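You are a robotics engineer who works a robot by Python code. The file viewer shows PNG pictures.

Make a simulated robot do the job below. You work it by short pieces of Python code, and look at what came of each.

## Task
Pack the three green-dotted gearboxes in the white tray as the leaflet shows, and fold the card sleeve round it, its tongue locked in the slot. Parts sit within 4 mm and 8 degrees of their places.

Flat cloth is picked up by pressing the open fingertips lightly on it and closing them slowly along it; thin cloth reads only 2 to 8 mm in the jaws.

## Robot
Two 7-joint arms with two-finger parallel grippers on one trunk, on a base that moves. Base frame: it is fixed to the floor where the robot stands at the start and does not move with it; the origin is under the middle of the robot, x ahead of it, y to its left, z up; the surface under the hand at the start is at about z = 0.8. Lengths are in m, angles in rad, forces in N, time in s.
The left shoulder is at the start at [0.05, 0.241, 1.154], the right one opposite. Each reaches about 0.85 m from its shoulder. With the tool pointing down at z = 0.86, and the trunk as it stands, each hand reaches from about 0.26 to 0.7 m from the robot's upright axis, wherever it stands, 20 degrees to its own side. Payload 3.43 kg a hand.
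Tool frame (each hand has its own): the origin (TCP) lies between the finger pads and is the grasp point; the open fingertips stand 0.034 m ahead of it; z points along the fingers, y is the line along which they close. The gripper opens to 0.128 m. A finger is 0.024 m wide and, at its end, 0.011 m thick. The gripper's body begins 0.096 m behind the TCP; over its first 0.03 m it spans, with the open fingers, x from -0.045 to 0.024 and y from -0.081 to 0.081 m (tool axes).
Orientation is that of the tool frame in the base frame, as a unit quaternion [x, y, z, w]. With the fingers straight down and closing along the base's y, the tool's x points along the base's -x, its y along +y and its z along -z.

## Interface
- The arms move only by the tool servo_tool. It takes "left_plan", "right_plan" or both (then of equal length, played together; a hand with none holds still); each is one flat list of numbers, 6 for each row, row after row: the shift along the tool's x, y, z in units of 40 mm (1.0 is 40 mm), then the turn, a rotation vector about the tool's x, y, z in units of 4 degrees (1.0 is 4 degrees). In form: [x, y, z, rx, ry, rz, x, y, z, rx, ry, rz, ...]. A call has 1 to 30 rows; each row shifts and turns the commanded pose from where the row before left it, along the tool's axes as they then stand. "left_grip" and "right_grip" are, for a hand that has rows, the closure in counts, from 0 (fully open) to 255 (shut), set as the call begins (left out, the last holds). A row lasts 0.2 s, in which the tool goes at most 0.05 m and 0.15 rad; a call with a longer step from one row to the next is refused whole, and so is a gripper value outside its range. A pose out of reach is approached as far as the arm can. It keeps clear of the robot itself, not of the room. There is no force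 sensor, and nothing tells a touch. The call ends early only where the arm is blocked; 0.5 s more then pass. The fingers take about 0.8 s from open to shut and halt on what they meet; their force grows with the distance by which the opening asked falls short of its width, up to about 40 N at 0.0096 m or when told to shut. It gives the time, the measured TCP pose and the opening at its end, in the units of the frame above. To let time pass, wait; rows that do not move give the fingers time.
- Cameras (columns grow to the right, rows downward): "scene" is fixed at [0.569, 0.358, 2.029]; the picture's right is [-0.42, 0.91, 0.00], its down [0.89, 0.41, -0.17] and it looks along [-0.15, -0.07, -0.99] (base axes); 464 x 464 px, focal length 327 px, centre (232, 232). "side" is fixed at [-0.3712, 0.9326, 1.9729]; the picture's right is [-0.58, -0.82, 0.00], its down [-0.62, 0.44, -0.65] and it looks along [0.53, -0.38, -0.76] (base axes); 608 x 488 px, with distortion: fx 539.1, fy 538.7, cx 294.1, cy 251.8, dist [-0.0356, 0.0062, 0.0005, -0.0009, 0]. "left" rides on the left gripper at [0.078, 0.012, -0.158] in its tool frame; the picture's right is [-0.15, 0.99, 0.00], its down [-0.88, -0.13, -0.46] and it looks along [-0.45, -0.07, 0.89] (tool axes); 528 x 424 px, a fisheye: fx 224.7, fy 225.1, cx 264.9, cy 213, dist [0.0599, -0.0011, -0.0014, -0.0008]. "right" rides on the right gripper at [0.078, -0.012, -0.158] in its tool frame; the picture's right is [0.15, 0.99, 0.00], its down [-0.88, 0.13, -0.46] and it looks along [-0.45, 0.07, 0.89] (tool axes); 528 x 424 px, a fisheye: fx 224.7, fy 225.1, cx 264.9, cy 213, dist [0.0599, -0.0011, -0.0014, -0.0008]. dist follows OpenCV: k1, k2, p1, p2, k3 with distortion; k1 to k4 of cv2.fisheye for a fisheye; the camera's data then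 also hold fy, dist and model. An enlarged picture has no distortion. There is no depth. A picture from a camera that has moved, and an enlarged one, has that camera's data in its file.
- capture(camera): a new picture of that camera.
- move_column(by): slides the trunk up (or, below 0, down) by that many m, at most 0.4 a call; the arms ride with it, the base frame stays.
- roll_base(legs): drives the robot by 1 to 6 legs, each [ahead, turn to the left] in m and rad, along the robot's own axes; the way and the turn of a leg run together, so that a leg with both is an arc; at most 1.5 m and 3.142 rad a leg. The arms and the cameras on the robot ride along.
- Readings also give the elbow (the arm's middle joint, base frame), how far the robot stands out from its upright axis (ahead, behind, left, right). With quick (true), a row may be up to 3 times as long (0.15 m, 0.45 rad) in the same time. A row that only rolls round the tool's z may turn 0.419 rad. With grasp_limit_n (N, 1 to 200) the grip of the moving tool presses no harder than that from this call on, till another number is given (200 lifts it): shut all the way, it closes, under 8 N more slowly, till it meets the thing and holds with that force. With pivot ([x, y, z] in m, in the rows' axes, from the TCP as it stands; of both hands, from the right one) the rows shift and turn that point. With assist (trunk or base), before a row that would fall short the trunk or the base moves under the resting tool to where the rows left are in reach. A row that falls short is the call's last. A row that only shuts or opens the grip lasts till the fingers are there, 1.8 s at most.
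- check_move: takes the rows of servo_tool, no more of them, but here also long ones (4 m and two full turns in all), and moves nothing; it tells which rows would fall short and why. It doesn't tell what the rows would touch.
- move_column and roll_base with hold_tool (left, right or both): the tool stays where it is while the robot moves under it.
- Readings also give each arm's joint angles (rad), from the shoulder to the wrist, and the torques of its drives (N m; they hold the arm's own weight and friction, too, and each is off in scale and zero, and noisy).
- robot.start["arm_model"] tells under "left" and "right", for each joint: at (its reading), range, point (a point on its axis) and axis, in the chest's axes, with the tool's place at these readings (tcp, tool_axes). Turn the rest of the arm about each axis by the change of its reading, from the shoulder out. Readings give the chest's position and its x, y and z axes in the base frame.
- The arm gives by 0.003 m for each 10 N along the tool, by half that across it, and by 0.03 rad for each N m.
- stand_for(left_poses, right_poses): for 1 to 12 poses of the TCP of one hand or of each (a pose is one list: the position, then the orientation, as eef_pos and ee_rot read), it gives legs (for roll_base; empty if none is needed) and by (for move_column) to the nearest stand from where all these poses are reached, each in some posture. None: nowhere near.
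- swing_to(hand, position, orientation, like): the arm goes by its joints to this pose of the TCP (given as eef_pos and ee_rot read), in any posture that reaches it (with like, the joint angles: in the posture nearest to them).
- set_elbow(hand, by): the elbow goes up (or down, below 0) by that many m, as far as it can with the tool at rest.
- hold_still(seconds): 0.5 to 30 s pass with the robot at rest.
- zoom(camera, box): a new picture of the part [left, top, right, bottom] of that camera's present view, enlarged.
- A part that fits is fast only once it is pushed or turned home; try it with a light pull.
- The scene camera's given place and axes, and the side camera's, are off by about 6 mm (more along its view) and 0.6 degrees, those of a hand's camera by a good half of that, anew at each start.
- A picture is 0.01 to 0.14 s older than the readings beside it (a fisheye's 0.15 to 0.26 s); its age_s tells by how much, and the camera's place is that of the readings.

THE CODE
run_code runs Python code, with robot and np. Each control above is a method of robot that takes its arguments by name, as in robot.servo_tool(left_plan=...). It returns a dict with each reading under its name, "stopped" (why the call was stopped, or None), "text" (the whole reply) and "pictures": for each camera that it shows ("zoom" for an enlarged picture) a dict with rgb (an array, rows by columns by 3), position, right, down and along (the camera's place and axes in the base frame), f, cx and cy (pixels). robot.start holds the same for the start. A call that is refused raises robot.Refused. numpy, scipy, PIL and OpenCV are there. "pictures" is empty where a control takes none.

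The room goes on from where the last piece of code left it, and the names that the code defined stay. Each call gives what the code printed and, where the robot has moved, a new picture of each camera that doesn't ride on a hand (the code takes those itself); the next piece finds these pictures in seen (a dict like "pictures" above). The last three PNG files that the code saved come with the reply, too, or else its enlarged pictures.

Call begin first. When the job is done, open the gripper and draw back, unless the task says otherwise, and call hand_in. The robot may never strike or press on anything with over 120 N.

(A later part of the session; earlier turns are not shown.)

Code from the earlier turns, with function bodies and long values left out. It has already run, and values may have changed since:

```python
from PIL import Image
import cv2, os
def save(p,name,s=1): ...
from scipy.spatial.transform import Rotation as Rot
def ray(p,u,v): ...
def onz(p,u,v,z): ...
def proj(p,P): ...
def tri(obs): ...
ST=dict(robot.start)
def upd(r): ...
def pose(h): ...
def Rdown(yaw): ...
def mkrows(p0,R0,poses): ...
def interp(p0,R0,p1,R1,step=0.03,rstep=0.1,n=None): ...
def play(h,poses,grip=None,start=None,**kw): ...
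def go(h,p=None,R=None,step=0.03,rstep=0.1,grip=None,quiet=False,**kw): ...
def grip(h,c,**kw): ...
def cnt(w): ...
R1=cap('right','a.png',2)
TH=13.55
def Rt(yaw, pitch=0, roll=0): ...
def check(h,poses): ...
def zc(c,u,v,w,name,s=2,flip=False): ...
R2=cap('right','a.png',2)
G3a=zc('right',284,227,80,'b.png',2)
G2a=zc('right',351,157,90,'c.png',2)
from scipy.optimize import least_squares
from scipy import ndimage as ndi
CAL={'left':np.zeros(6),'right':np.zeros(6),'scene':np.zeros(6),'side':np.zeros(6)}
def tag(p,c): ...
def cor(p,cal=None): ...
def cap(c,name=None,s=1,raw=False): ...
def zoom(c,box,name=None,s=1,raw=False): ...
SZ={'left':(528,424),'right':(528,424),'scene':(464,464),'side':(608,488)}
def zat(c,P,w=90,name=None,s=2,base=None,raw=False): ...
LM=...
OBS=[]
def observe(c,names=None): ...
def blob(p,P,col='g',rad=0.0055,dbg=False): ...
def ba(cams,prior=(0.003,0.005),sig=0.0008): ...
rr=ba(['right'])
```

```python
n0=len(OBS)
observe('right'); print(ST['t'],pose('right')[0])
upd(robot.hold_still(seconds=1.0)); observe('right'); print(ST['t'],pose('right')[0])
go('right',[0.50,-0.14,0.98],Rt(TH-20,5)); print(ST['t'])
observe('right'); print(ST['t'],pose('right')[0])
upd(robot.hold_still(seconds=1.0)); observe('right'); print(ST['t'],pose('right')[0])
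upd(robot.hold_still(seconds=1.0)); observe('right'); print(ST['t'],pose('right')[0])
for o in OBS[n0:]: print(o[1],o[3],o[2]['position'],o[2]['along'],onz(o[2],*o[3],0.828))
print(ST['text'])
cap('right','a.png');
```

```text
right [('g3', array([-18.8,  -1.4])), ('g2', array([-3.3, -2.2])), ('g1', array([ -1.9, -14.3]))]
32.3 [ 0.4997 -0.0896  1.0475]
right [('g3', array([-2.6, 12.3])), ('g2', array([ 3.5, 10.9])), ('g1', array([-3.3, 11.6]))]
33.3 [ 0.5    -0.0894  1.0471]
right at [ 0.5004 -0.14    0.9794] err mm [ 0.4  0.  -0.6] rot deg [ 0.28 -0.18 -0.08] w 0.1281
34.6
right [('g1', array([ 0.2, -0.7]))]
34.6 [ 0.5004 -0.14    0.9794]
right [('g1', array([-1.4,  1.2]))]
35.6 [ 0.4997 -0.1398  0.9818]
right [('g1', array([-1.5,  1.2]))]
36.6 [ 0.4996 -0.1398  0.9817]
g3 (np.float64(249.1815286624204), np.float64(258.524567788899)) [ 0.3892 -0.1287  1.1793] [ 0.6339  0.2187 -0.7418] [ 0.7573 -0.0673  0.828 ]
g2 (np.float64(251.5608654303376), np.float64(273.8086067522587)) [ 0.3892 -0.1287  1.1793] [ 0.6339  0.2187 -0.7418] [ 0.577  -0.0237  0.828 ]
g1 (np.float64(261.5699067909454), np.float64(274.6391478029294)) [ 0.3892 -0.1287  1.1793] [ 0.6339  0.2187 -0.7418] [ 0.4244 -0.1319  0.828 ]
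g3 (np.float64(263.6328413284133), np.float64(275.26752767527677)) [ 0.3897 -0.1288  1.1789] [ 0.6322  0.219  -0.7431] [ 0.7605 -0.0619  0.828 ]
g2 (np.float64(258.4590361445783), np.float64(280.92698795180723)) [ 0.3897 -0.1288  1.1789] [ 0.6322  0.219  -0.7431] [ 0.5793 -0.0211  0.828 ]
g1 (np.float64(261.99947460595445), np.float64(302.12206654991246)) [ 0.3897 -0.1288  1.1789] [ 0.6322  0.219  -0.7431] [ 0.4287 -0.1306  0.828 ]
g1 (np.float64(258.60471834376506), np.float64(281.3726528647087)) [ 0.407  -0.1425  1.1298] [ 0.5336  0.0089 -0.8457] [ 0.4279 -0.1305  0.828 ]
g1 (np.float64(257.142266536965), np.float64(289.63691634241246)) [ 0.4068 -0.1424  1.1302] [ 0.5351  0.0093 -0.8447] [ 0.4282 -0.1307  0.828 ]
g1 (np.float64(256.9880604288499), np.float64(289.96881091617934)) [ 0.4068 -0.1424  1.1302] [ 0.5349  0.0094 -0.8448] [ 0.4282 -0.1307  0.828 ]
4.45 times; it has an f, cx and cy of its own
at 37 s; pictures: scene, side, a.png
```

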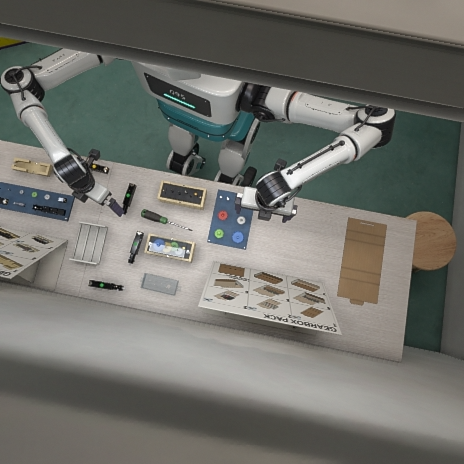

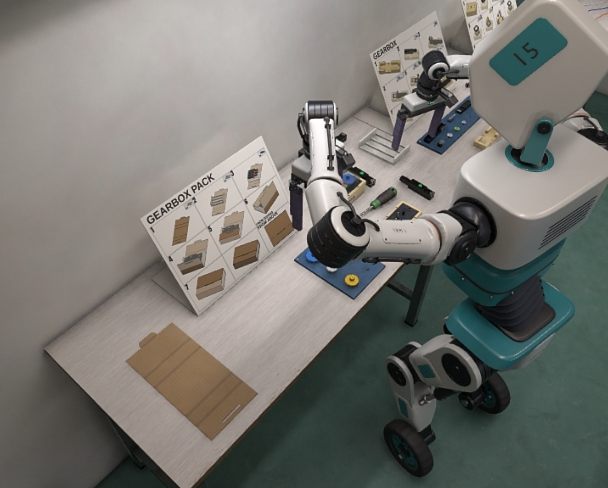

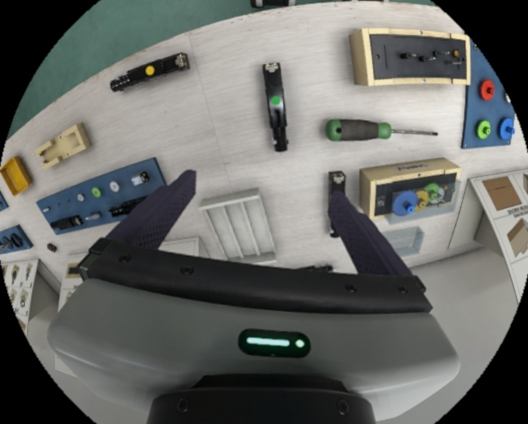

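```python
def wait(s=0.8): return upd(robot.hold_still(seconds=s))
CMD={}
def sync(h,n=3):
    ps=[];qs=[]
    for i in range(n):
        wait(0.5); p,R=pose(h); ps.append(p); qs.append(R.as_quat())
    CMD[h]=(np.mean(ps,0),Rot.from_quat(qs).mean()); return np.array(ps)
def play(h,poses,grip=None,**kw):
    p0,R0=CMD[h]
    rows=mkrows(p0,R0,poses)
    for i in range(0,len(rows),30):
        a={h+'_plan':[float(x) for x in np.concatenate(rows[i:i+30])]}
        if grip is not None: a[h+'_grip']=int(grip)
        r=upd(robot.servo_tool(**a,**kw))
        CMD[h]=poses[min(i+29,len(poses)-1)]
        if r['stopped'] or np.linalg.norm(pose(h)[0]-CMD[h][0])>0.012:
            print('SHORT',r['text']); CMD[h]=pose(h); raise RuntimeError('move fell short')
    return r
def go(h,p=None,R=None,step=0.03,rstep=0.1,grip=None,quiet=False,**kw):
    p0,R0=CMD[h]
    p=p0 if p is None else np.array(p,float); R=R0 if R is None else R
    r=play(h,interp(p0,R0,p,R,step,rstep),grip,**kw)
    p1,R1=pose(h)
    if not quiet: print(h,'at',p1,'err mm',np.round((p1-p)*1e3,1),'rot deg',np.round(np.degrees((R1*R.inv()).as_rotvec()),2),'w',ST[h+'_grip_width'])
    return r
def ok(h,poses,show=True):
    p0,R0=CMD[h]; rows=mkrows(p0,R0,[(np.array(p,float),R) for p,R in poses])
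    r=robot.check_move(**{h+'_plan':[float(x) for x in np.concatenate(rows)]})
    g='every row' in r['text']
    if not g and show: print(r['text'])
    return g
print(sync('right',4)); print(sync('left',2))
OBS=[]; CAL['right']=np.zeros(6)
LM.update(g1=np.array([0.428,-0.131,0.828]),g2=np.array([0.579,-0.021,0.828]),g3=np.array([0.760,-0.062,0.828]),y=np.array([0.381,-0.304,0.828]))
observe('right')
for p,R in [([0.45,-0.12,0.92],Rt(TH,0)),([0.47,-0.15,0.92],Rt(TH+30,0)),([0.45,-0.2,0.93],Rt(TH-45,0)),([0.42,-0.25,0.93],Rt(TH-100,0)),([0.42,-0.22,0.96],Rt(TH-150,0)),([0.5,-0.15,0.96],Rt(TH-90,-15)),([0.58,-0.06,0.95],Rt(TH-30,0)),([0.58,-0.04,0.94],Rt(TH+20,15)),([0.65,-0.08,0.94],Rt(TH,15)),([0.50,-0.09,1.05],Rt(TH,15)),([0.42,-0.15,0.95],Rt(TH,35))]:
    if not ok('right',[(p,R)]): continue
    go('right',p,R); wait(); observe('right')
rr=ba(['right']); print(np.round(rr,1))
cap('right','a.png');
```

```text
[[ 0.4996 -0.1398  0.9817]
 [ 0.4996 -0.1398  0.9817]
 [ 0.4996 -0.1398  0.9817]
 [ 0.4996 -0.1398  0.9817]]
[[0.3395 0.3585 1.0976]
 [0.3395 0.3585 1.0976]]
right [('g1', array([1.5, 1.3]))]
right at [ 0.4488 -0.1185  0.9175] err mm [-1.2  1.5 -2.5] rot deg [ 0.13 -0.1   0.46] w 0.1281
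right [('g1', array([-2.7, 10.4]))]
right at [ 0.4689 -0.1514  0.9193] err mm [-1.1 -1.4 -0.7] rot deg [ 0.17  0.19 -0.01] w 0.1281
right [('g1', array([-16.2,   6.9]))]
right at [ 0.4496 -0.2004  0.9301] err mm [-0.4 -0.4  0.1] rot deg [0.09 0.33 0.02] w 0.1281
right [('g2', array([-2.1,  1. ])), ('g1', array([7.4, 4.2])), ('y', array([43.4, -5.8]))]
right at [ 0.4194 -0.2502  0.9303] err mm [-0.6 -0.2  0.3] rot deg [0.24 0.09 0.01] w 0.1281
right [('g1', array([  8.5, -10.7])), ('y', array([ 19.7, -39.4]))]
right at [ 0.4207 -0.2199  0.9598] err mm [ 0.7  0.1 -0.2] rot deg [ 0.06  0.15 -0.12] w 0.1281
right [('g1', array([  8.5, -23.9])), ('y', array([ -1.1, -43.1]))]
right at [ 0.4993 -0.1511  0.9602] err mm [-0.7 -1.1  0.2] rot deg [0.21 0.17 0.32] w 0.1281
right [('g3', array([13.7, -4.5])), ('g2', array([14.7, -9. ])), ('g1', array([ 20.4, -14.8]))]
right at [ 0.5808 -0.0601  0.9493] err mm [ 0.8 -0.1 -0.7] rot deg [0.03 0.23 0.01] w 0.1281
right [('g2', array([20. , -0.9])), ('g1', array([21.6,  4.3]))]
right at [ 0.5811 -0.0397  0.9402] err mm [1.1 0.3 0.2] rot deg [-0.17 -0.04 -0.17] w 0.1281
right [('g3', array([0.8, 6.8])), ('g2', array([-13.3,  17.3]))]
right at [ 0.6512 -0.0808  0.9391] err mm [ 1.2 -0.8 -0.9] rot deg [ 0.16  0.33 -0.09] w 0.1281
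right [('g3', array([ 2.5, 12.9])), ('g2', array([-6.4, 20.8]))]
right at [ 0.5012 -0.0897  1.0512] err mm [1.2 0.3 1.2] rot deg [ 0.19  0.1  -0.09] w 0.1281
right [('g3', array([5.9, 5.6])), ('g2', array([6.2, 8. ])), ('g1', array([ 8.7, 13.2]))]
right at [ 0.4191 -0.1503  0.9518] err mm [-0.9 -0.3  1.8] rot deg [ 0.05 -0.04  0.07] w 0.1281
right [('g3', array([  0.5, -12.3])), ('g2', array([ -3.1, -14.2])), ('g1', array([ -3.1, -11.2]))]
right mm [-0.9285  1.2496 -1.3347] deg [ 0.1573  0.0047 -0.321 ] sd [0.9327 0.7924 1.1899] [0.1321 0.1646 0.1436]
g1 [ 0.4303 -0.1292  0.8241] [0.3373 0.3756 1.3102]
g2 [ 0.5835 -0.0169  0.8227] [0.6609 0.6414 1.4761]
g3 [ 0.771  -0.0571  0.8208] [1.9138 0.8969 2.1255]
y [ 0.3844 -0.3007  0.823 ] [0.8246 1.9625 4.319 ]
n 25 rms mm 0.4422680356042087 max 1.4740494245916862
[[ 0.9  1.   0.1]
 [-0.8  0.1 -0.2]
 [-0.  -0.3 -0.1]
 [-0.3  0.1 -0.2]
 [-0.5 -0.1 -0.1]
 [-0.5 -0.6  0.3]
 [ 0.5 -0.1  0. ]
 [ 0.7  0.1 -0.1]
 [-0.1  0.6  0.1]
 [-0.2  0.5 -0.2]
 [ 0.1  0.1  0.1]
 [ 0.  -0.1 -0. ]
 [-0.4 -0.3  0.1]
 [ 1.5 -0.3  0.4]
 [ 0.9 -0.7 -0.1]
 [-0.3  0.2 -0.3]
 [-1.   0.2 -0.3]
 [ 0.2 -0.1  0.1]
 [ 0.4 -0.   0.1]
 [ 0.1 -0.6  0. ]
 [-0.2 -0.7 -0.3]
 [-0.4 -0.9 -0. ]
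 [-0.1  0.4  0. ]
 [-0.2  0.9  0.5]
 [-0.1  0.7  0.2]]
at 71 s; pictures: scene, side, a.png
```

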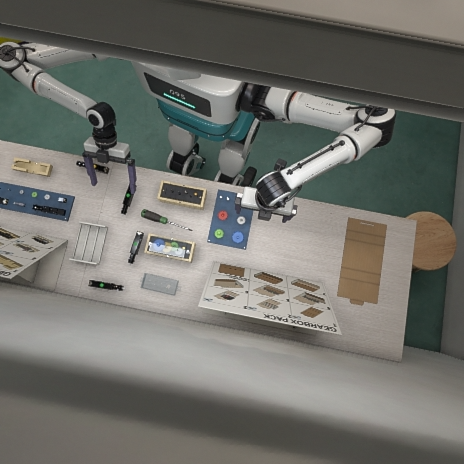

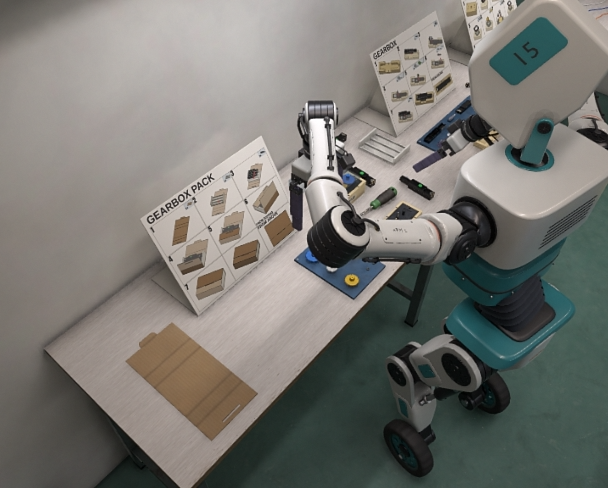

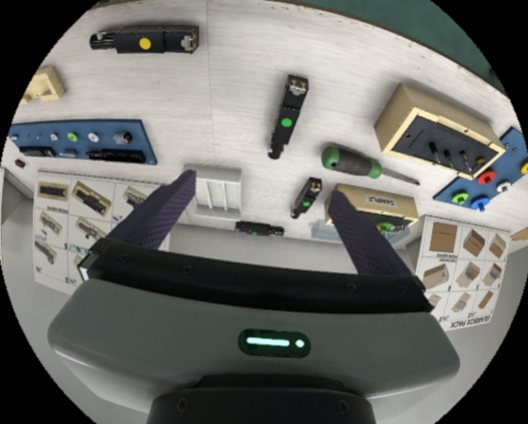

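```python
TC=np.array([0.648,-0.19,0.81])
go('right',[0.58,-0.20,0.93],Rt(TH,15)); wait()
Ta=zat('right',TC,130,'a.png',2)
print(ok('right',[([0.62,-0.16,0.94],Rt(TH-70,10))]))
go('right',[0.62,-0.16,0.94],Rt(TH-70,10)); wait()
Tb=zat('right',TC,150,'b.png',2)
Gb=zat('right',LM['g3'],130,'c.png',2)
```

```text
right at [ 0.5806 -0.1995  0.9318] err mm [0.6 0.5 1.8] rot deg [ 0.36  0.58 -0.05] w 0.1281
True
right at [ 0.6195 -0.1607  0.9405] err mm [-0.5 -0.7  0.5] rot deg [-0.07  0.26 -0.25] w 0.1281
at 77 s; pictures: scene, side, a.png, b.png, c.png
```

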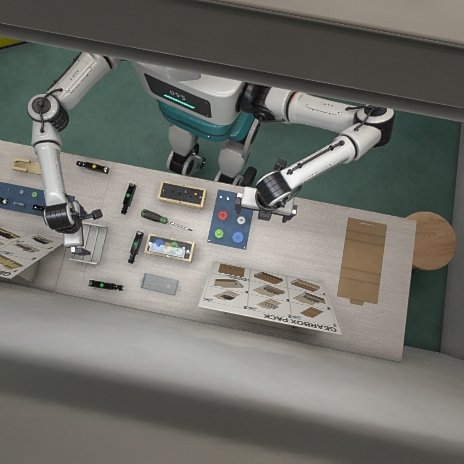

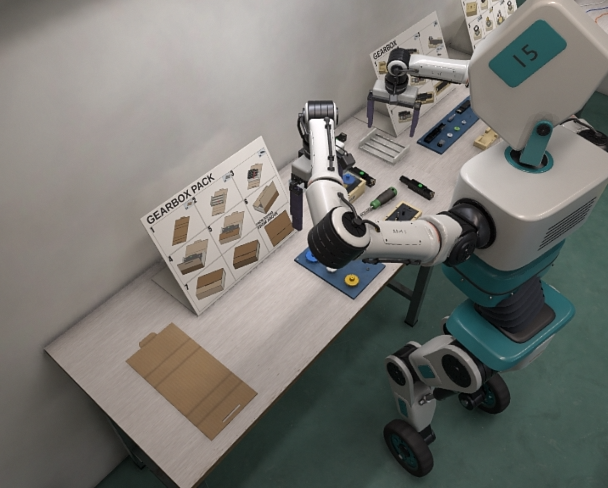

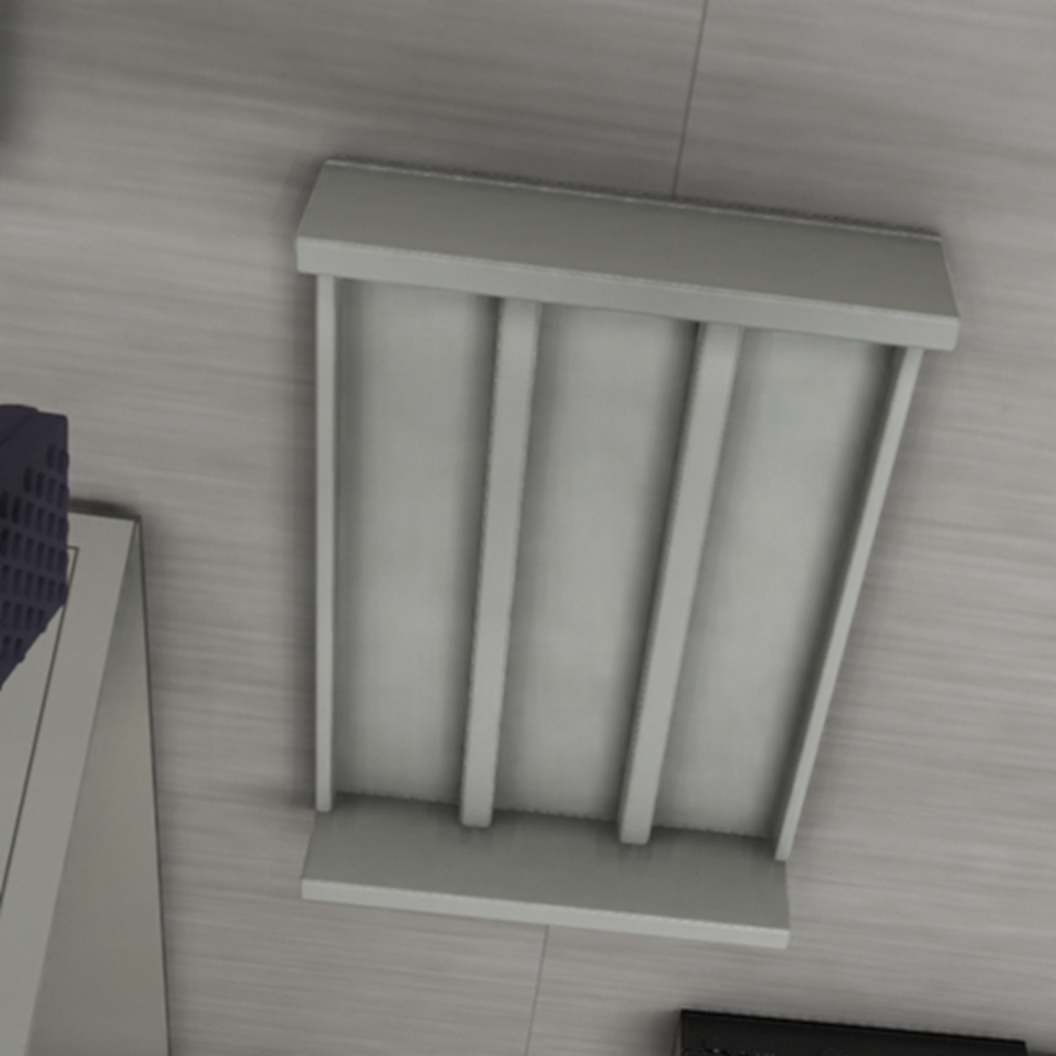

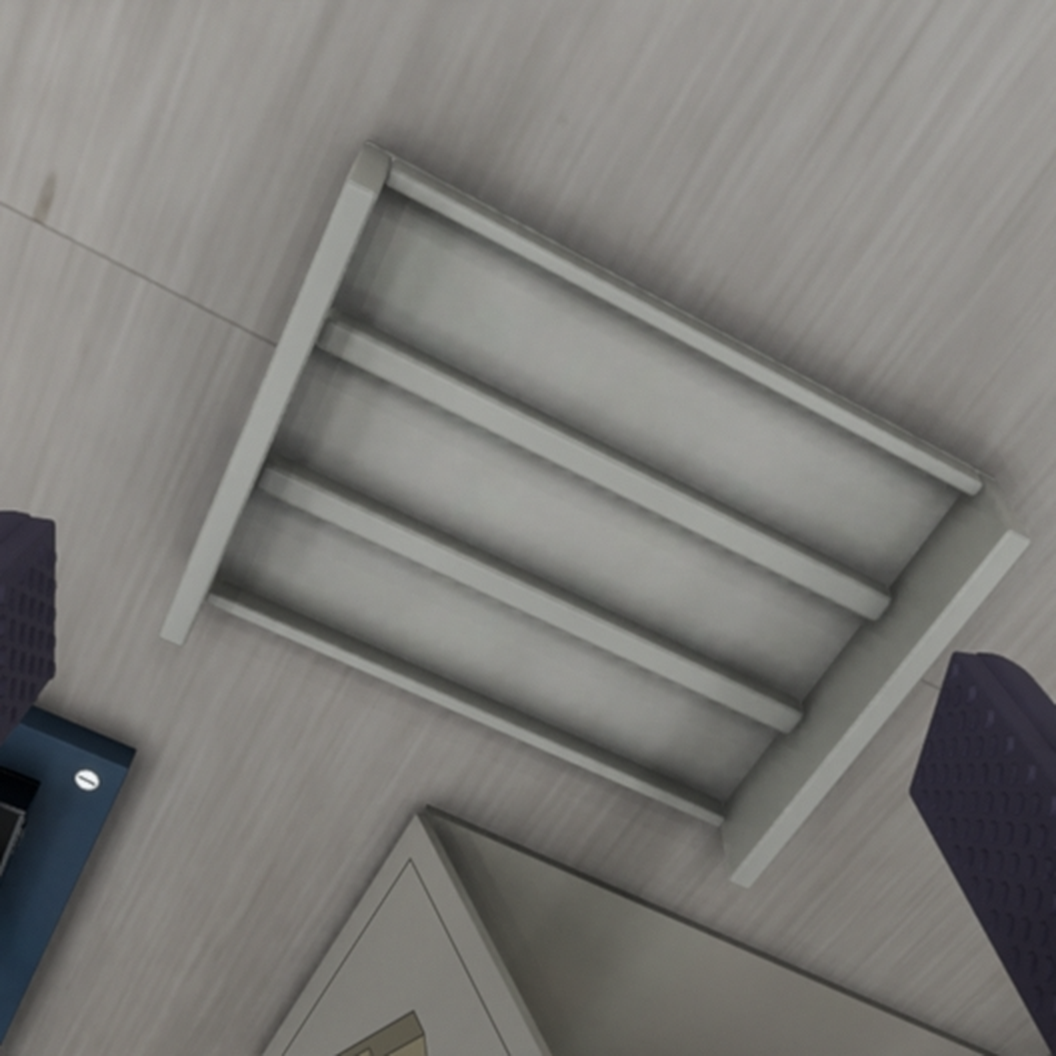

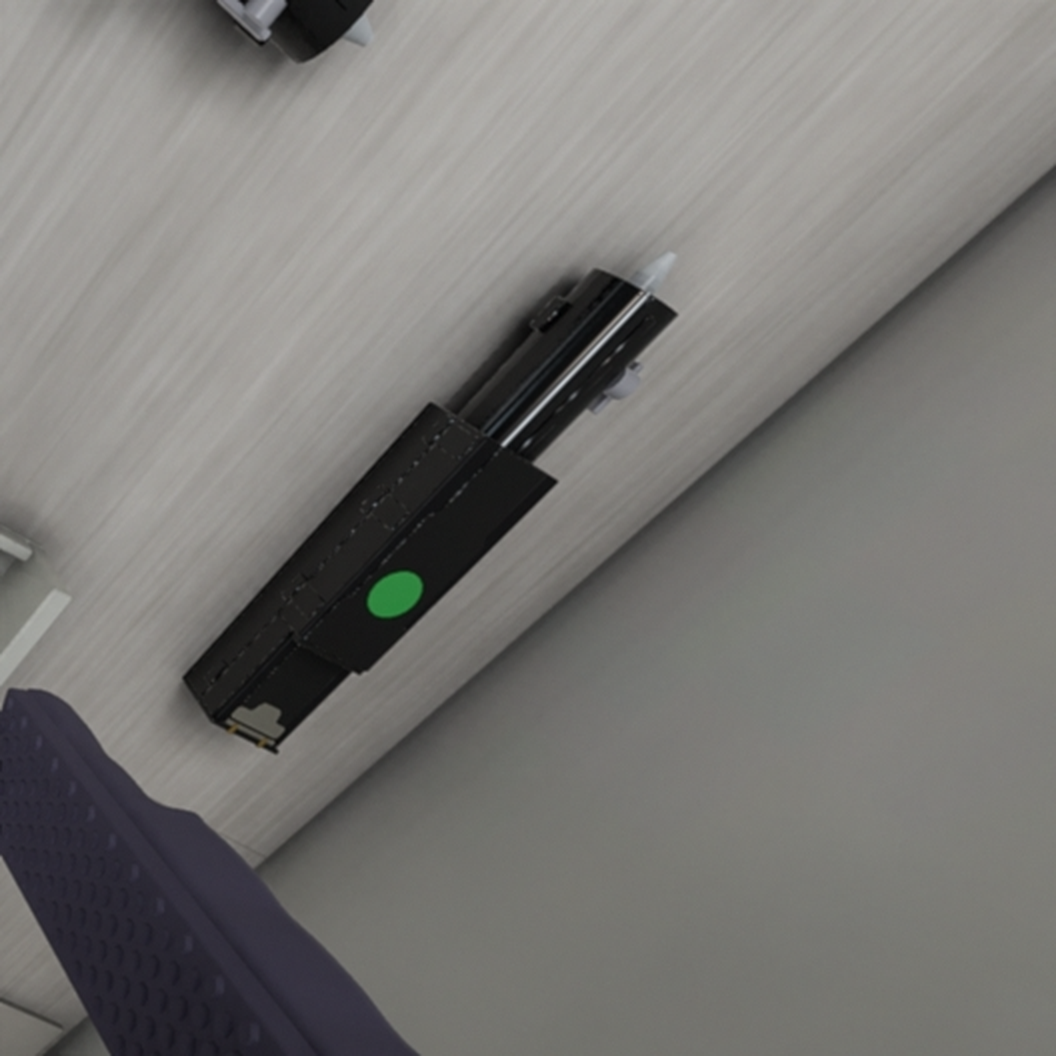

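```python
def T2(a,pa,b,pb,s=2):
    return tri([(a,pa[0]/s,pa[1]/s),(b,pb[0]/s,pb[1]/s)])
tp={}
for k,(a,b) in dict(nr_o=((297,238),(160,637)),nr_i=((298,271),(182,645)),nl_o=((959,318),(348,181)),nl_i=((954,350),(377,194)),
   fr_i=((303,879),(730,879)),fr_o=((303,897),(749,888)),fl_i=((789,931),(1008,531)),fl_o=((787,948),(1030,542)),
   nl_b=((941,238),(369,143)),rib1a=((461,825),(786,733)),rib1b=((490,827),(802,714)),rib2a=((619,842),(873,621)),rib2b=((648,845),(890,600)),sideL=((775,859),(972,496)),sideL2=((789,860),(983,485)),floor=((496,808),(803,706))).items():
    X,e=T2(Ta,a,Tb,b); tp[k]=X; print(k,X,np.round(e[0]*1e3,1))
tcen=(tp['nr_o']+tp['nl_o']+tp['fr_o']+tp['fl_o'])/4
ax=(tp['fr_o']+tp['fl_o']-tp['nr_o']-tp['nl_o'])/2; ay=(tp['nl_o']+tp['fl_o']-tp['nr_o']-tp['fr_o'])/2
print(tcen,np.linalg.norm(ax),np.linalg.norm(ay),np.degrees(np.arctan2(ax[1],ax[0])),np.degrees(np.arctan2(ay[1],ay[0]))-90)
a_=ax/np.linalg.norm(ax); b_=np.cross([0,0,1],a_)
for k,X in tp.items(): print(k,np.round([(X-tcen)@a_*1e3,(X-tcen)@b_*1e3,X[2]*1e3],1))
# gearbox 3
for k,(a,z) in dict(dot=((395,594),.823),tf1=((557,482),.823),tf2=((500,447),.823),tr1=((363,671),.823),tr2=((300,641),.823),b_f=((431,402),.797),b_r=((183,679),.797),noz=((674,255),.810),rt1=((277,752),.820),rt2=((213,720),.820)).items():
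    print(k,onz(Gb,a[0]/2,a[1]/2,z))
```

```text
nr_o [ 0.5974 -0.2464  0.8291] 0.4
nr_i [ 0.602  -0.2447  0.8295] 0.2
nl_o [ 0.5706 -0.1495  0.8293] 0.4
nl_i [ 0.5755 -0.1476  0.8297] 0.4
fr_i [ 0.7313 -0.2093  0.8291] 0.1
fr_o [ 0.7363 -0.208   0.8294] 0.1
fl_i [ 0.7045 -0.1129  0.8299] 0.1
fl_o [ 0.709  -0.1112  0.8304] 0.2
nl_b [ 0.5708 -0.1491  0.8013] 0.6
rib1a [ 0.7213 -0.1804  0.8105] 0.2
rib1b [ 0.72   -0.1745  0.81  ] 0.0
rib2a [ 0.7124 -0.148   0.8107] 0.1
rib2b [ 0.7107 -0.1421  0.8109] 0.1
sideL [ 0.7039 -0.1155  0.8107] 0.1
sideL2 [ 0.7036 -0.1125  0.8103] 0.3
floor [ 0.7207 -0.1742  0.8045] 1.0
[ 0.6533 -0.1788  0.8295] 0.14385808380984727 0.10053547467395801 15.440244837143535 15.624068164649003
nr_o [-71.9 -50.3 829.1]
nr_i [-67.  -49.9 829.5]
nl_o [-72.   50.3 829.3]
nl_i [-66.8  50.7 829.7]
fr_i [ 67.1 -50.2 829.1]
fr_o [ 72.2 -50.3 829.4]
fl_i [ 66.8  49.9 829.9]
fl_o [ 71.6  50.3 830.4]
nl_b [-71.8  50.6 801.3]
rib1a [ 65.  -19.7 810.5]
rib1b [ 65.3 -13.7 810. ]
rib2a [ 65.   14.  810.7]
rib2b [ 65.   20.1 810.9]
sideL [ 65.5  47.5 810.7]
sideL2 [ 66.   50.5 810.3]
floor [ 66.1 -13.5 804.5]
dot [ 0.769  -0.0587  0.823 ]
tf1 [ 0.7687 -0.0209  0.823 ]
tf2 [ 0.7515 -0.0258  0.823 ]
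tr1 [ 0.7834 -0.0744  0.823 ]
tr2 [ 0.7643 -0.0807  0.823 ]
b_f [ 0.7484 -0.0264  0.797 ]
b_r [ 0.7727 -0.1088  0.797 ]
noz [0.7469 0.0198 0.81  ]
rt1 [ 0.793  -0.1021  0.82  ]
rt2 [ 0.7718 -0.1082  0.82  ]
at 77 s; pictures: none, as the robot has not moved
```

```python
TRAY=dict(c=tcen.copy(),yaw=15.5)
go('right',[0.52,-0.2,1.0],Rt(TH-30,0),quiet=True)
go('right',[0.36,-0.42,1.02],Rt(TH-30,0))
go('left',[0.42,0.1,1.05],Rt(TH,0)); wait(); observe('left')
for p,R in [([0.45,-0.06,0.95],Rt(TH,0)),([0.47,-0.10,0.93],Rt(TH-45,0)),([0.47,-0.08,0.95],Rt(TH-90,10)),([0.55,-0.0,0.95],Rt(TH-120,0)),([0.55,0.0,0.95],Rt(TH-20,15)),([0.50,-0.02,0.96],Rt(TH+50,0)),([0.48,-0.05,0.96],Rt(TH+100,0)),([0.44,-0.02,1.0],Rt(TH-10,30))]:
    if not ok('left',[(p,R)]): continue
    go('left',p,R); wait(); observe('left')
rr=ba(['right','left']); 
cap('left','a.png');
```

```text
right at [ 0.3614 -0.4183  1.0199] err mm [ 1.4  1.7 -0.1] rot deg [0.   0.   0.12] w 0.1281
SHORT t: 84.5
left_eef_pos: [0.4157, 0.1186, 1.0554]
left_ee_rot: [-0.119, 0.993, -0.003, -0.001]
left_grip_width: 0.128
left_joint angles: [-1.15, 2.56, 1.492, 1.808, 1.95, -1.634, 1.464]
left_joint torques: [10.02, -0.15, 7.46, -0.94, 0.17, 0.08, -0.1]
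left_elbow: [0.2983, 0.3945, 1.2658]
left hand out of reach, approached as far as the arm can: row 10 (row 10: joint 1, 2 at its end (1 is at the shoulder); short by 0.02 m and 0.0 rad)
right_eef_pos: [0.3614, -0.4185, 1.02]
right_ee_rot: [0.143, 0.99, 0.0, -0.002]
right_grip_width: 0.1281
right_joint angles: [1.716, 1.45, -1.388, 1.957, -1.426, 1.871, -2.325]
right_joint torques: [6.15, -2.8, 7.2, -2.28, 0.09, 0.0, 0.1]
right_elbow: [0.104, -0.5451, 1.1656]
left joints allow a turn about the tool's z of: [4.363, -1.396]
trunk travel left (down, up): [-0.327, 0.074]
robot x, y, heading: [-0.0023, -0.0029, 0.006]
stands out: [0.463, 0.28, 0.454, 0.607]
chest position: [0.0005, 0.0006, 1.1542]
chest axes: [[1.0, 0.0, -0.0002], [0.0, 1.0, 0.0], [0.0002, 0.0, 1.0]]
Traceback (most recent call last):
  File "code18", line 5, in <module>
    go('left',[0.42,0.1,1.05],Rt(TH,0)); wait(); observe('left')
    ~~^^^^^^^^^^^^^^^^^^^^^^^^^^^^^^^^^
  File "code15", line 23, in go
    r=play(h,interp(p0,R0,p,R,step,rstep),grip,**kw)
  File "code15", line 18, in play
    print('SHORT',r['text']); CMD[h]=pose(h); raise RuntimeError('move fell short')
                                              ^^^^^^^^^^^^^^^^^^^^^^^^^^^^^^^^^^^^^
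RuntimeError: move fell short
at 85 s; pictures: scene, side
```

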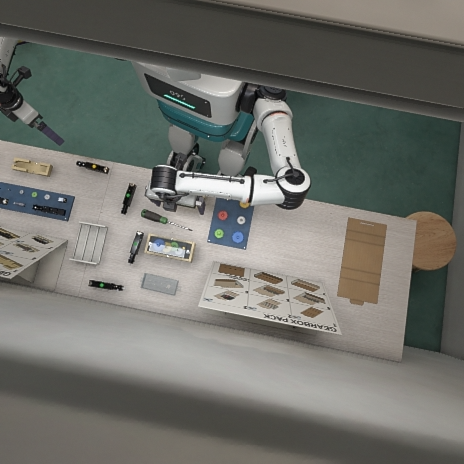

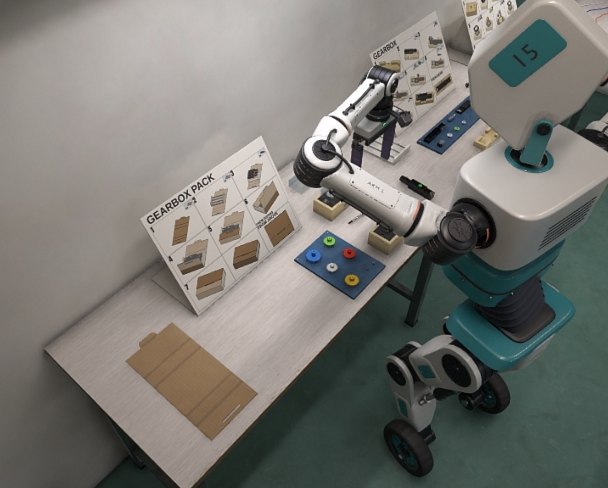

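```python
AM=robot.start['arm_model']
def fk(h,q,full=False):
    m=AM[h]; R=np.eye(3); t=np.zeros(3); pts=[]
    for i in range(7):
        a=np.array(m['axis'][i]); a=a/np.linalg.norm(a); p=np.array(m['point'][i])
        pts.append(R@p+t)
        Ri=Rot.from_rotvec(a*(q[i]-m['at'][i])).as_matrix()
        t=t+R@(p-Ri@p); R=R@Ri
    P=R@np.array(m['tcp'])+t; Rm=R@np.array(m['tool_axes']).T
    return (P,Rm,np.array(pts)) if full else (P,Rm)
def chest():
    return np.array(ST['chest position']),np.array(ST['chest axes']).T
def stand(x,y,hd,z=1.154): return np.array([x,y,z]),Rot.from_euler('z',hd,degrees=True).as_matrix()
def ik(h,p,R,q0,ch=None,w=0.02,margin=0.05):
    cp,cR=chest() if ch is None else ch
    pl=cR.T@(np.array(p)-cp); Rl=cR.T@R.as_matrix(); rg=np.array(AM[h]['range'])
    q0=np.clip(q0,rg[:,0]+margin+1e-3,rg[:,1]-margin-1e-3)
    def res(q,w):
        P,Rm=fk(h,q); return np.r_[(P-pl)*5,Rot.from_matrix(Rm@Rl.T).as_rotvec(),w*(q-q0)]
    s=least_squares(res,q0,bounds=(rg[:,0]+margin,rg[:,1]-margin),args=(w,))
    q0=s.x; s=least_squares(res,q0,bounds=(rg[:,0]+margin,rg[:,1]-margin),args=(1e-3,))
    return s.x,np.linalg.norm(res(s.x,0))
for h in('left','right'):
    P,Rm=fk(h,ST[h+'_joint angles']); cp,cR=chest(); print(cR@P+cp,pose(h)[0])
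rng=np.random.default_rng(0)
def postures(h,p,R,ch=None,n=25):
    rg=np.array(AM[h]['range']); out=[]
    for i in range(n):
        q,e=ik(h,p,R,rng.uniform(rg[:,0],rg[:,1]),ch,w=0.005)
        if e<2e-3:
            mg=np.min(np.minimum(q-rg[:,0],rg[:,1]-q)); out.append((mg,q,fk(h,q,True)[2][3]))
    out.sort(key=lambda a:-a[0]); return out
for mg,q,el in postures('left',[0.42,0.12,1.055],Rt(TH,0))[:14]: print(round(mg,2),np.round(q,2),el)
```

```text
[0.4161 0.1194 1.0546] [0.4157 0.1186 1.0554]
[ 0.362  -0.4186  1.0199] [ 0.3614 -0.4185  1.02  ]
0.5 [ 2.15  0.55 -1.85  1.79 -1.09  1.51 -1.75] [0.2826 0.387  0.1453]
0.36 [ 1.98  0.58 -1.64  1.79 -1.2   1.65 -1.69] [0.2992 0.3933 0.106 ]
0.12 [ 1.69  0.55 -1.28  1.79 -1.38  1.89 -1.62] [0.3217 0.3865 0.0394]
0.05 [ 1.63  0.53 -1.19  1.79 -1.43  1.95 -1.61] [0.3262 0.3814 0.0226]
0.05 [ 1.62  0.53 -1.19  1.79  1.71 -1.96  1.54] [0.3266 0.3809 0.0212]
0.05 [ 1.62  0.53 -1.19  1.79  1.71 -1.96  1.54] [0.3266 0.3809 0.0212]
0.05 [ 1.62  0.53 -1.19  1.79  1.71 -1.96  1.54] [0.3266 0.3809 0.0212]
0.05 [ 1.62  0.53 -1.19  1.79  1.71 -1.96  1.54] [0.3266 0.3809 0.0212]
at 85 s; pictures: none, as the robot has not moved
```

```python
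def swing(h,p,R,like=None):
    kw={} if like is None else dict(like=[float(x) for x in like])
    r=upd(robot.swing_to(hand=h,position=[float(x) for x in p],orientation=[float(x) for x in R.as_quat()],**kw))
    CMD[h]=(np.array(p,float),R)
    p1,R1=pose(h); print(h,'swung',p1,'err',np.round((p1-p)*1e3,1),np.round(np.degrees((R1*R.inv()).as_rotvec()),2),np.round(ST[h+'_joint angles'],2))
    if np.linalg.norm(p1-p)>0.006: print(r['text']); CMD[h]=pose(h)
    return r
go('left',[0.40,0.30,1.15],Rt(TH,0))
q,e=ik('left',[0.42,0.25,1.15],Rt(TH,0),np.array([1.98,0.58,-1.64,1.79,-1.2,1.65,-1.69])); print(q,e)
r=swing('left',[0.42,0.25,1.15],Rt(TH,0),q); print(r['text'])
```

```text
left at [0.3993 0.301  1.1515] err mm [-0.7  1.   1.5] rot deg [ 0.15 -0.33  0.12] w 0.128
[ 2.1285  0.8442 -1.5704  1.683  -1.1362  1.9326 -1.9856] 8.964335072768947e-10
left swung [0.4202 0.2504 1.1508] err [0.2 0.4 0.8] [-0.13  0.1   0.12] [ 2.13  0.85 -1.59  1.7  -1.14  1.91 -1.99]
t: 93.6
left_eef_pos: [0.4202, 0.2504, 1.1508]
left_ee_rot: [-0.119, 0.993, -0.001, -0.001]
left_grip_width: 0.128
left_joint angles: [2.126, 0.853, -1.59, 1.7, -1.138, 1.911, -1.986]
left_joint torques: [8.81, -3.09, 7.95, -1.35, 0.06, 0.03, 0.03]
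left_elbow: [0.2354, 0.4608, 1.2768]
right_eef_pos: [0.3612, -0.4184, 1.02]
right_ee_rot: [0.143, 0.99, 0.0, -0.002]
right_grip_width: 0.1281
right_joint angles: [1.578, 1.456, -1.267, 1.967, -1.445, 1.861, -2.325]
right_joint torques: [6.58, -1.08, 7.35, -2.06, 0.05, -0.06, 0.05]
right_elbow: [0.1044, -0.5469, 1.1701]
trunk travel left (down, up): [-0.327, 0.074]
robot x, y, heading: [-0.0023, -0.0029, 0.006]
stands out: [0.469, 0.28, 0.525, 0.608]
chest position: [-0.0006, 0.0006, 1.1633]
chest axes: [[1.0, 0.0, -0.0001], [0.0, 1.0, -0.0001], [0.0001, 0.0001, 1.0]]
at 94 s; pictures: scene, side
```

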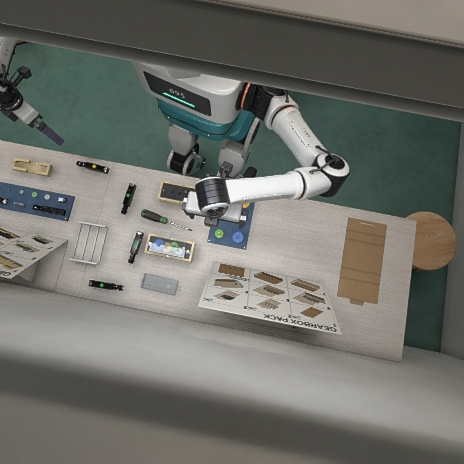

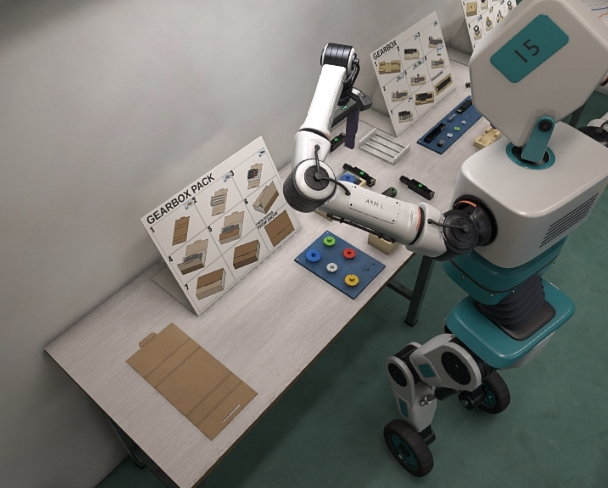

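```python
for p,R in [([0.44,0.05,1.05],Rt(TH,0)),([0.45,-0.06,0.95],Rt(TH,0)),([0.47,-0.10,0.93],Rt(TH-45,0)),([0.47,-0.08,0.95],Rt(TH-80,10)),([0.55,0.0,0.95],Rt(TH-20,15)),([0.50,-0.02,0.96],Rt(TH+50,0)),([0.48,-0.05,0.96],Rt(TH+100,0)),([0.48,-0.05,0.96],Rt(TH+160,0)),([0.48,-0.05,0.96],Rt(TH+70,-15)),([0.44,-0.02,1.0],Rt(TH-10,30))]:
    if not ok('left',[(p,R)]): continue
    go('left',p,R); wait(); observe('left')
rr=ba(['right','left']); 
cap('left','a.png');
```

```text
left at [0.4398 0.0493 1.0475] err mm [-0.2 -0.7 -2.5] rot deg [-0.04  0.34  0.23] w 0.128
left [('g2', array([-14.8,   2.5])), ('g1', array([-13.5,  -4.6]))]
left at [ 0.4485 -0.0606  0.9483] err mm [-1.5 -0.6 -1.7] rot deg [-0.04  0.34  0.12] w 0.128
left [('g1', array([ -7.4, -12.7]))]
left at [ 0.4709 -0.0999  0.929 ] err mm [ 0.9  0.1 -1. ] rot deg [0.09 0.33 0.24] w 0.128
left [('g1', array([-14.3,  -9.4])), ('y', array([-19.3,  -5.1]))]
left at [ 0.4689 -0.0796  0.9491] err mm [-1.1  0.4 -0.9] rot deg [-0.09 -0.09 -0.03] w 0.128
left [('g3', array([-12.9,   9.6])), ('g2', array([-12.4,   5.8])), ('g1', array([-20. ,   0.9]))]
left at [ 0.551  -0.0003  0.9511] err mm [ 1.  -0.3  1.1] rot deg [-0.08 -0.18 -0.03] w 0.128
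left [('g2', array([-9.6,  0. ]))]
left at [ 0.4997 -0.0223  0.9611] err mm [-0.3 -2.3  1.1] rot deg [-0.12  0.19 -0.05] w 0.128
left [('g3', array([-3.7, -5. ])), ('g2', array([ 3.1, -6.3])), ('g1', array([ 8.1, -8.5]))]
left at [ 0.4801 -0.0509  0.9593] err mm [ 0.1 -0.9 -0.7] rot deg [0.19 0.29 0.02] w 0.128
left [('g2', array([2.3, 5.2])), ('g1', array([6.1, 8.9]))]
left at [ 0.481  -0.0501  0.9602] err mm [ 1.  -0.1  0.2] rot deg [-0.22  0.24 -0.09] w 0.128
left [('g2', array([-4.8,  8.4])), ('g1', array([-5.4, 13.2])), ('y', array([-3., 13.]))]
left at [ 0.4796 -0.0513  0.9597] err mm [-0.4 -1.3 -0.3] rot deg [-0.31 -0.01 -0.01] w 0.128
left [('g3', array([-10.1,  -7.6])), ('g2', array([-5.9, -8.3])), ('g1', array([-1.8, -9.5]))]
left at [ 0.4399 -0.0194  0.9995] err mm [-0.1  0.6 -0.5] rot deg [-0.3  -0.17 -0.19] w 0.128
left [('g3', array([-12.4,  11.1])), ('g2', array([-8.5, 11.1])), ('g1', array([-5.9,  3.2]))]
right mm [-0.3124  1.1391 -3.3179] deg [ 0.2034 -0.0724 -0.3497] sd [0.8001 0.771  0.9804] [0.1299 0.1411 0.122 ]
left mm [-1.756   0.0387 -2.2823] deg [-0.1145  0.3673 -0.3579] sd [0.9394 0.7419 0.9369] [0.1079 0.1737 0.117 ]
g1 [ 0.4293 -0.1296  0.8268] [0.2628 0.2534 0.8339]
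g2 [ 0.5823 -0.0173  0.8252] [0.4329 0.335  0.9689]
g3 [ 0.7696 -0.0577  0.8234] [1.4218 0.5775 1.4397]
y [ 0.3841 -0.2996  0.8274] [0.6239 1.1096 1.8784]
n 48 rms mm 0.5573168414591942 max 1.4642054927435366
at 126 s; pictures: scene, side, a.png
```

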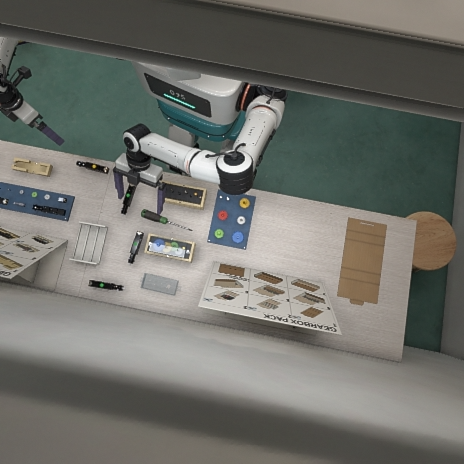

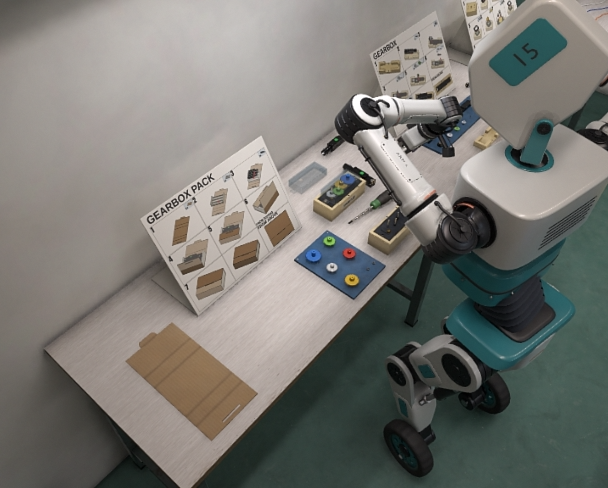

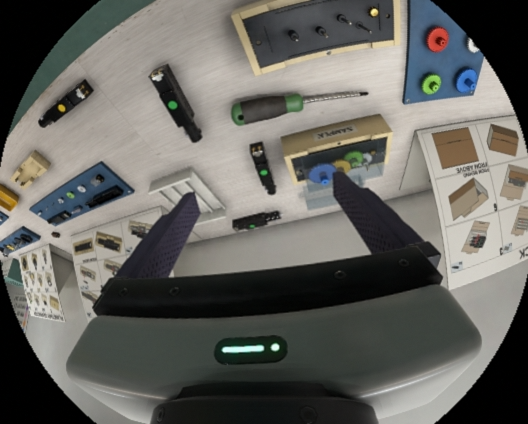

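```python
CAMOFF={}
for c in('left','right'):
    ob=[o[2] for o in OBS if o[0]==c]
    off=np.mean([z['Rt'].inv().apply(z['position']-z['tcp']) for z in ob],0)
    Rm=Rot.from_matrix([z['Rt'].inv().as_matrix()@np.stack([z['right'],z['down'],z['along']],1) for z in ob]).mean()
    CAMOFF[c]=(off,Rm); print(c,off,Rm.as_matrix().T)
def intool(p):
    # same picture, camera given in the tool frame
    c=p['cam']; off,Rm=CAMOFF[c]; M=(Rot.from_rotvec(CAL[c][3:])*Rm).as_matrix()
    q=dict(p); q['position']=off+CAL[c][:3]; q['right'],q['down'],q['along']=M[:,0],M[:,1],M[:,2]; return q
def draw(p,lines,name=None,s=2,col=(255,0,0),gain=1.0,img=None):
    im=img if img is not None else np.array(Image.fromarray(np.clip(255*(p['rgb']/255.)**(1/gain),0,255).astype(np.uint8)).resize((int(p['rgb'].shape[1]*s),int(p['rgb'].shape[0]*s)),Image.LANCZOS))
    for L in lines:
        L=np.atleast_2d(np.array(L,float))
        if len(L)==1:
            u=proj(p,L)[0]*s-0.5; cv2.circle(im,(int(u[0]*16),int(u[1]*16)),48,col,1,cv2.LINE_AA,4); continue
        Ls=np.concatenate([np.linspace(L[i],L[i+1],8) for i in range(len(L)-1)])
        uv=np.clip(proj(p,Ls)*s-0.5,-2e4,2e4); cv2.polylines(im,[(uv*16).astype(np.int32)],False,col,1,cv2.LINE_AA,4)
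    if name: Image.fromarray(im).save(name)
    return im
FT={}
for c,nm in(('left','a.png'),('right','b.png')):
    b=intool(cap(c)); ims=[]
    for sg in(-1,1):
        u,v=proj(b,[0,sg*0.064,0.03])[0]
        z=intool(zoom(c,[u-30,v-30,u+30,v+30])); FT[c,sg]=z
        y=sg*0.064
        ims.append(draw(z,[[[0.012,y,0.0],[0.012,y,0.034],[-0.012,y,0.034],[-0.012,y,0]],[[0.012,y,0.034],[0.012,y+sg*0.011,0.034],[0.012,y+sg*0.011,0]]],s=1.5,gain=1.6))
    Image.fromarray(np.hstack(ims)).save(nm)
```

```text
left [ 0.0775  0.0117 -0.1587] [[-0.1464  0.9892  0.0006]
 [-0.8805 -0.13   -0.4558]
 [-0.4508 -0.0673  0.8901]]
right [ 0.0772 -0.0113 -0.1568] [[ 0.1459  0.9893 -0.0007]
 [-0.8804  0.1295 -0.4561]
 [-0.4511  0.0671  0.8899]]
at 126 s; pictures: a.png, b.png
```

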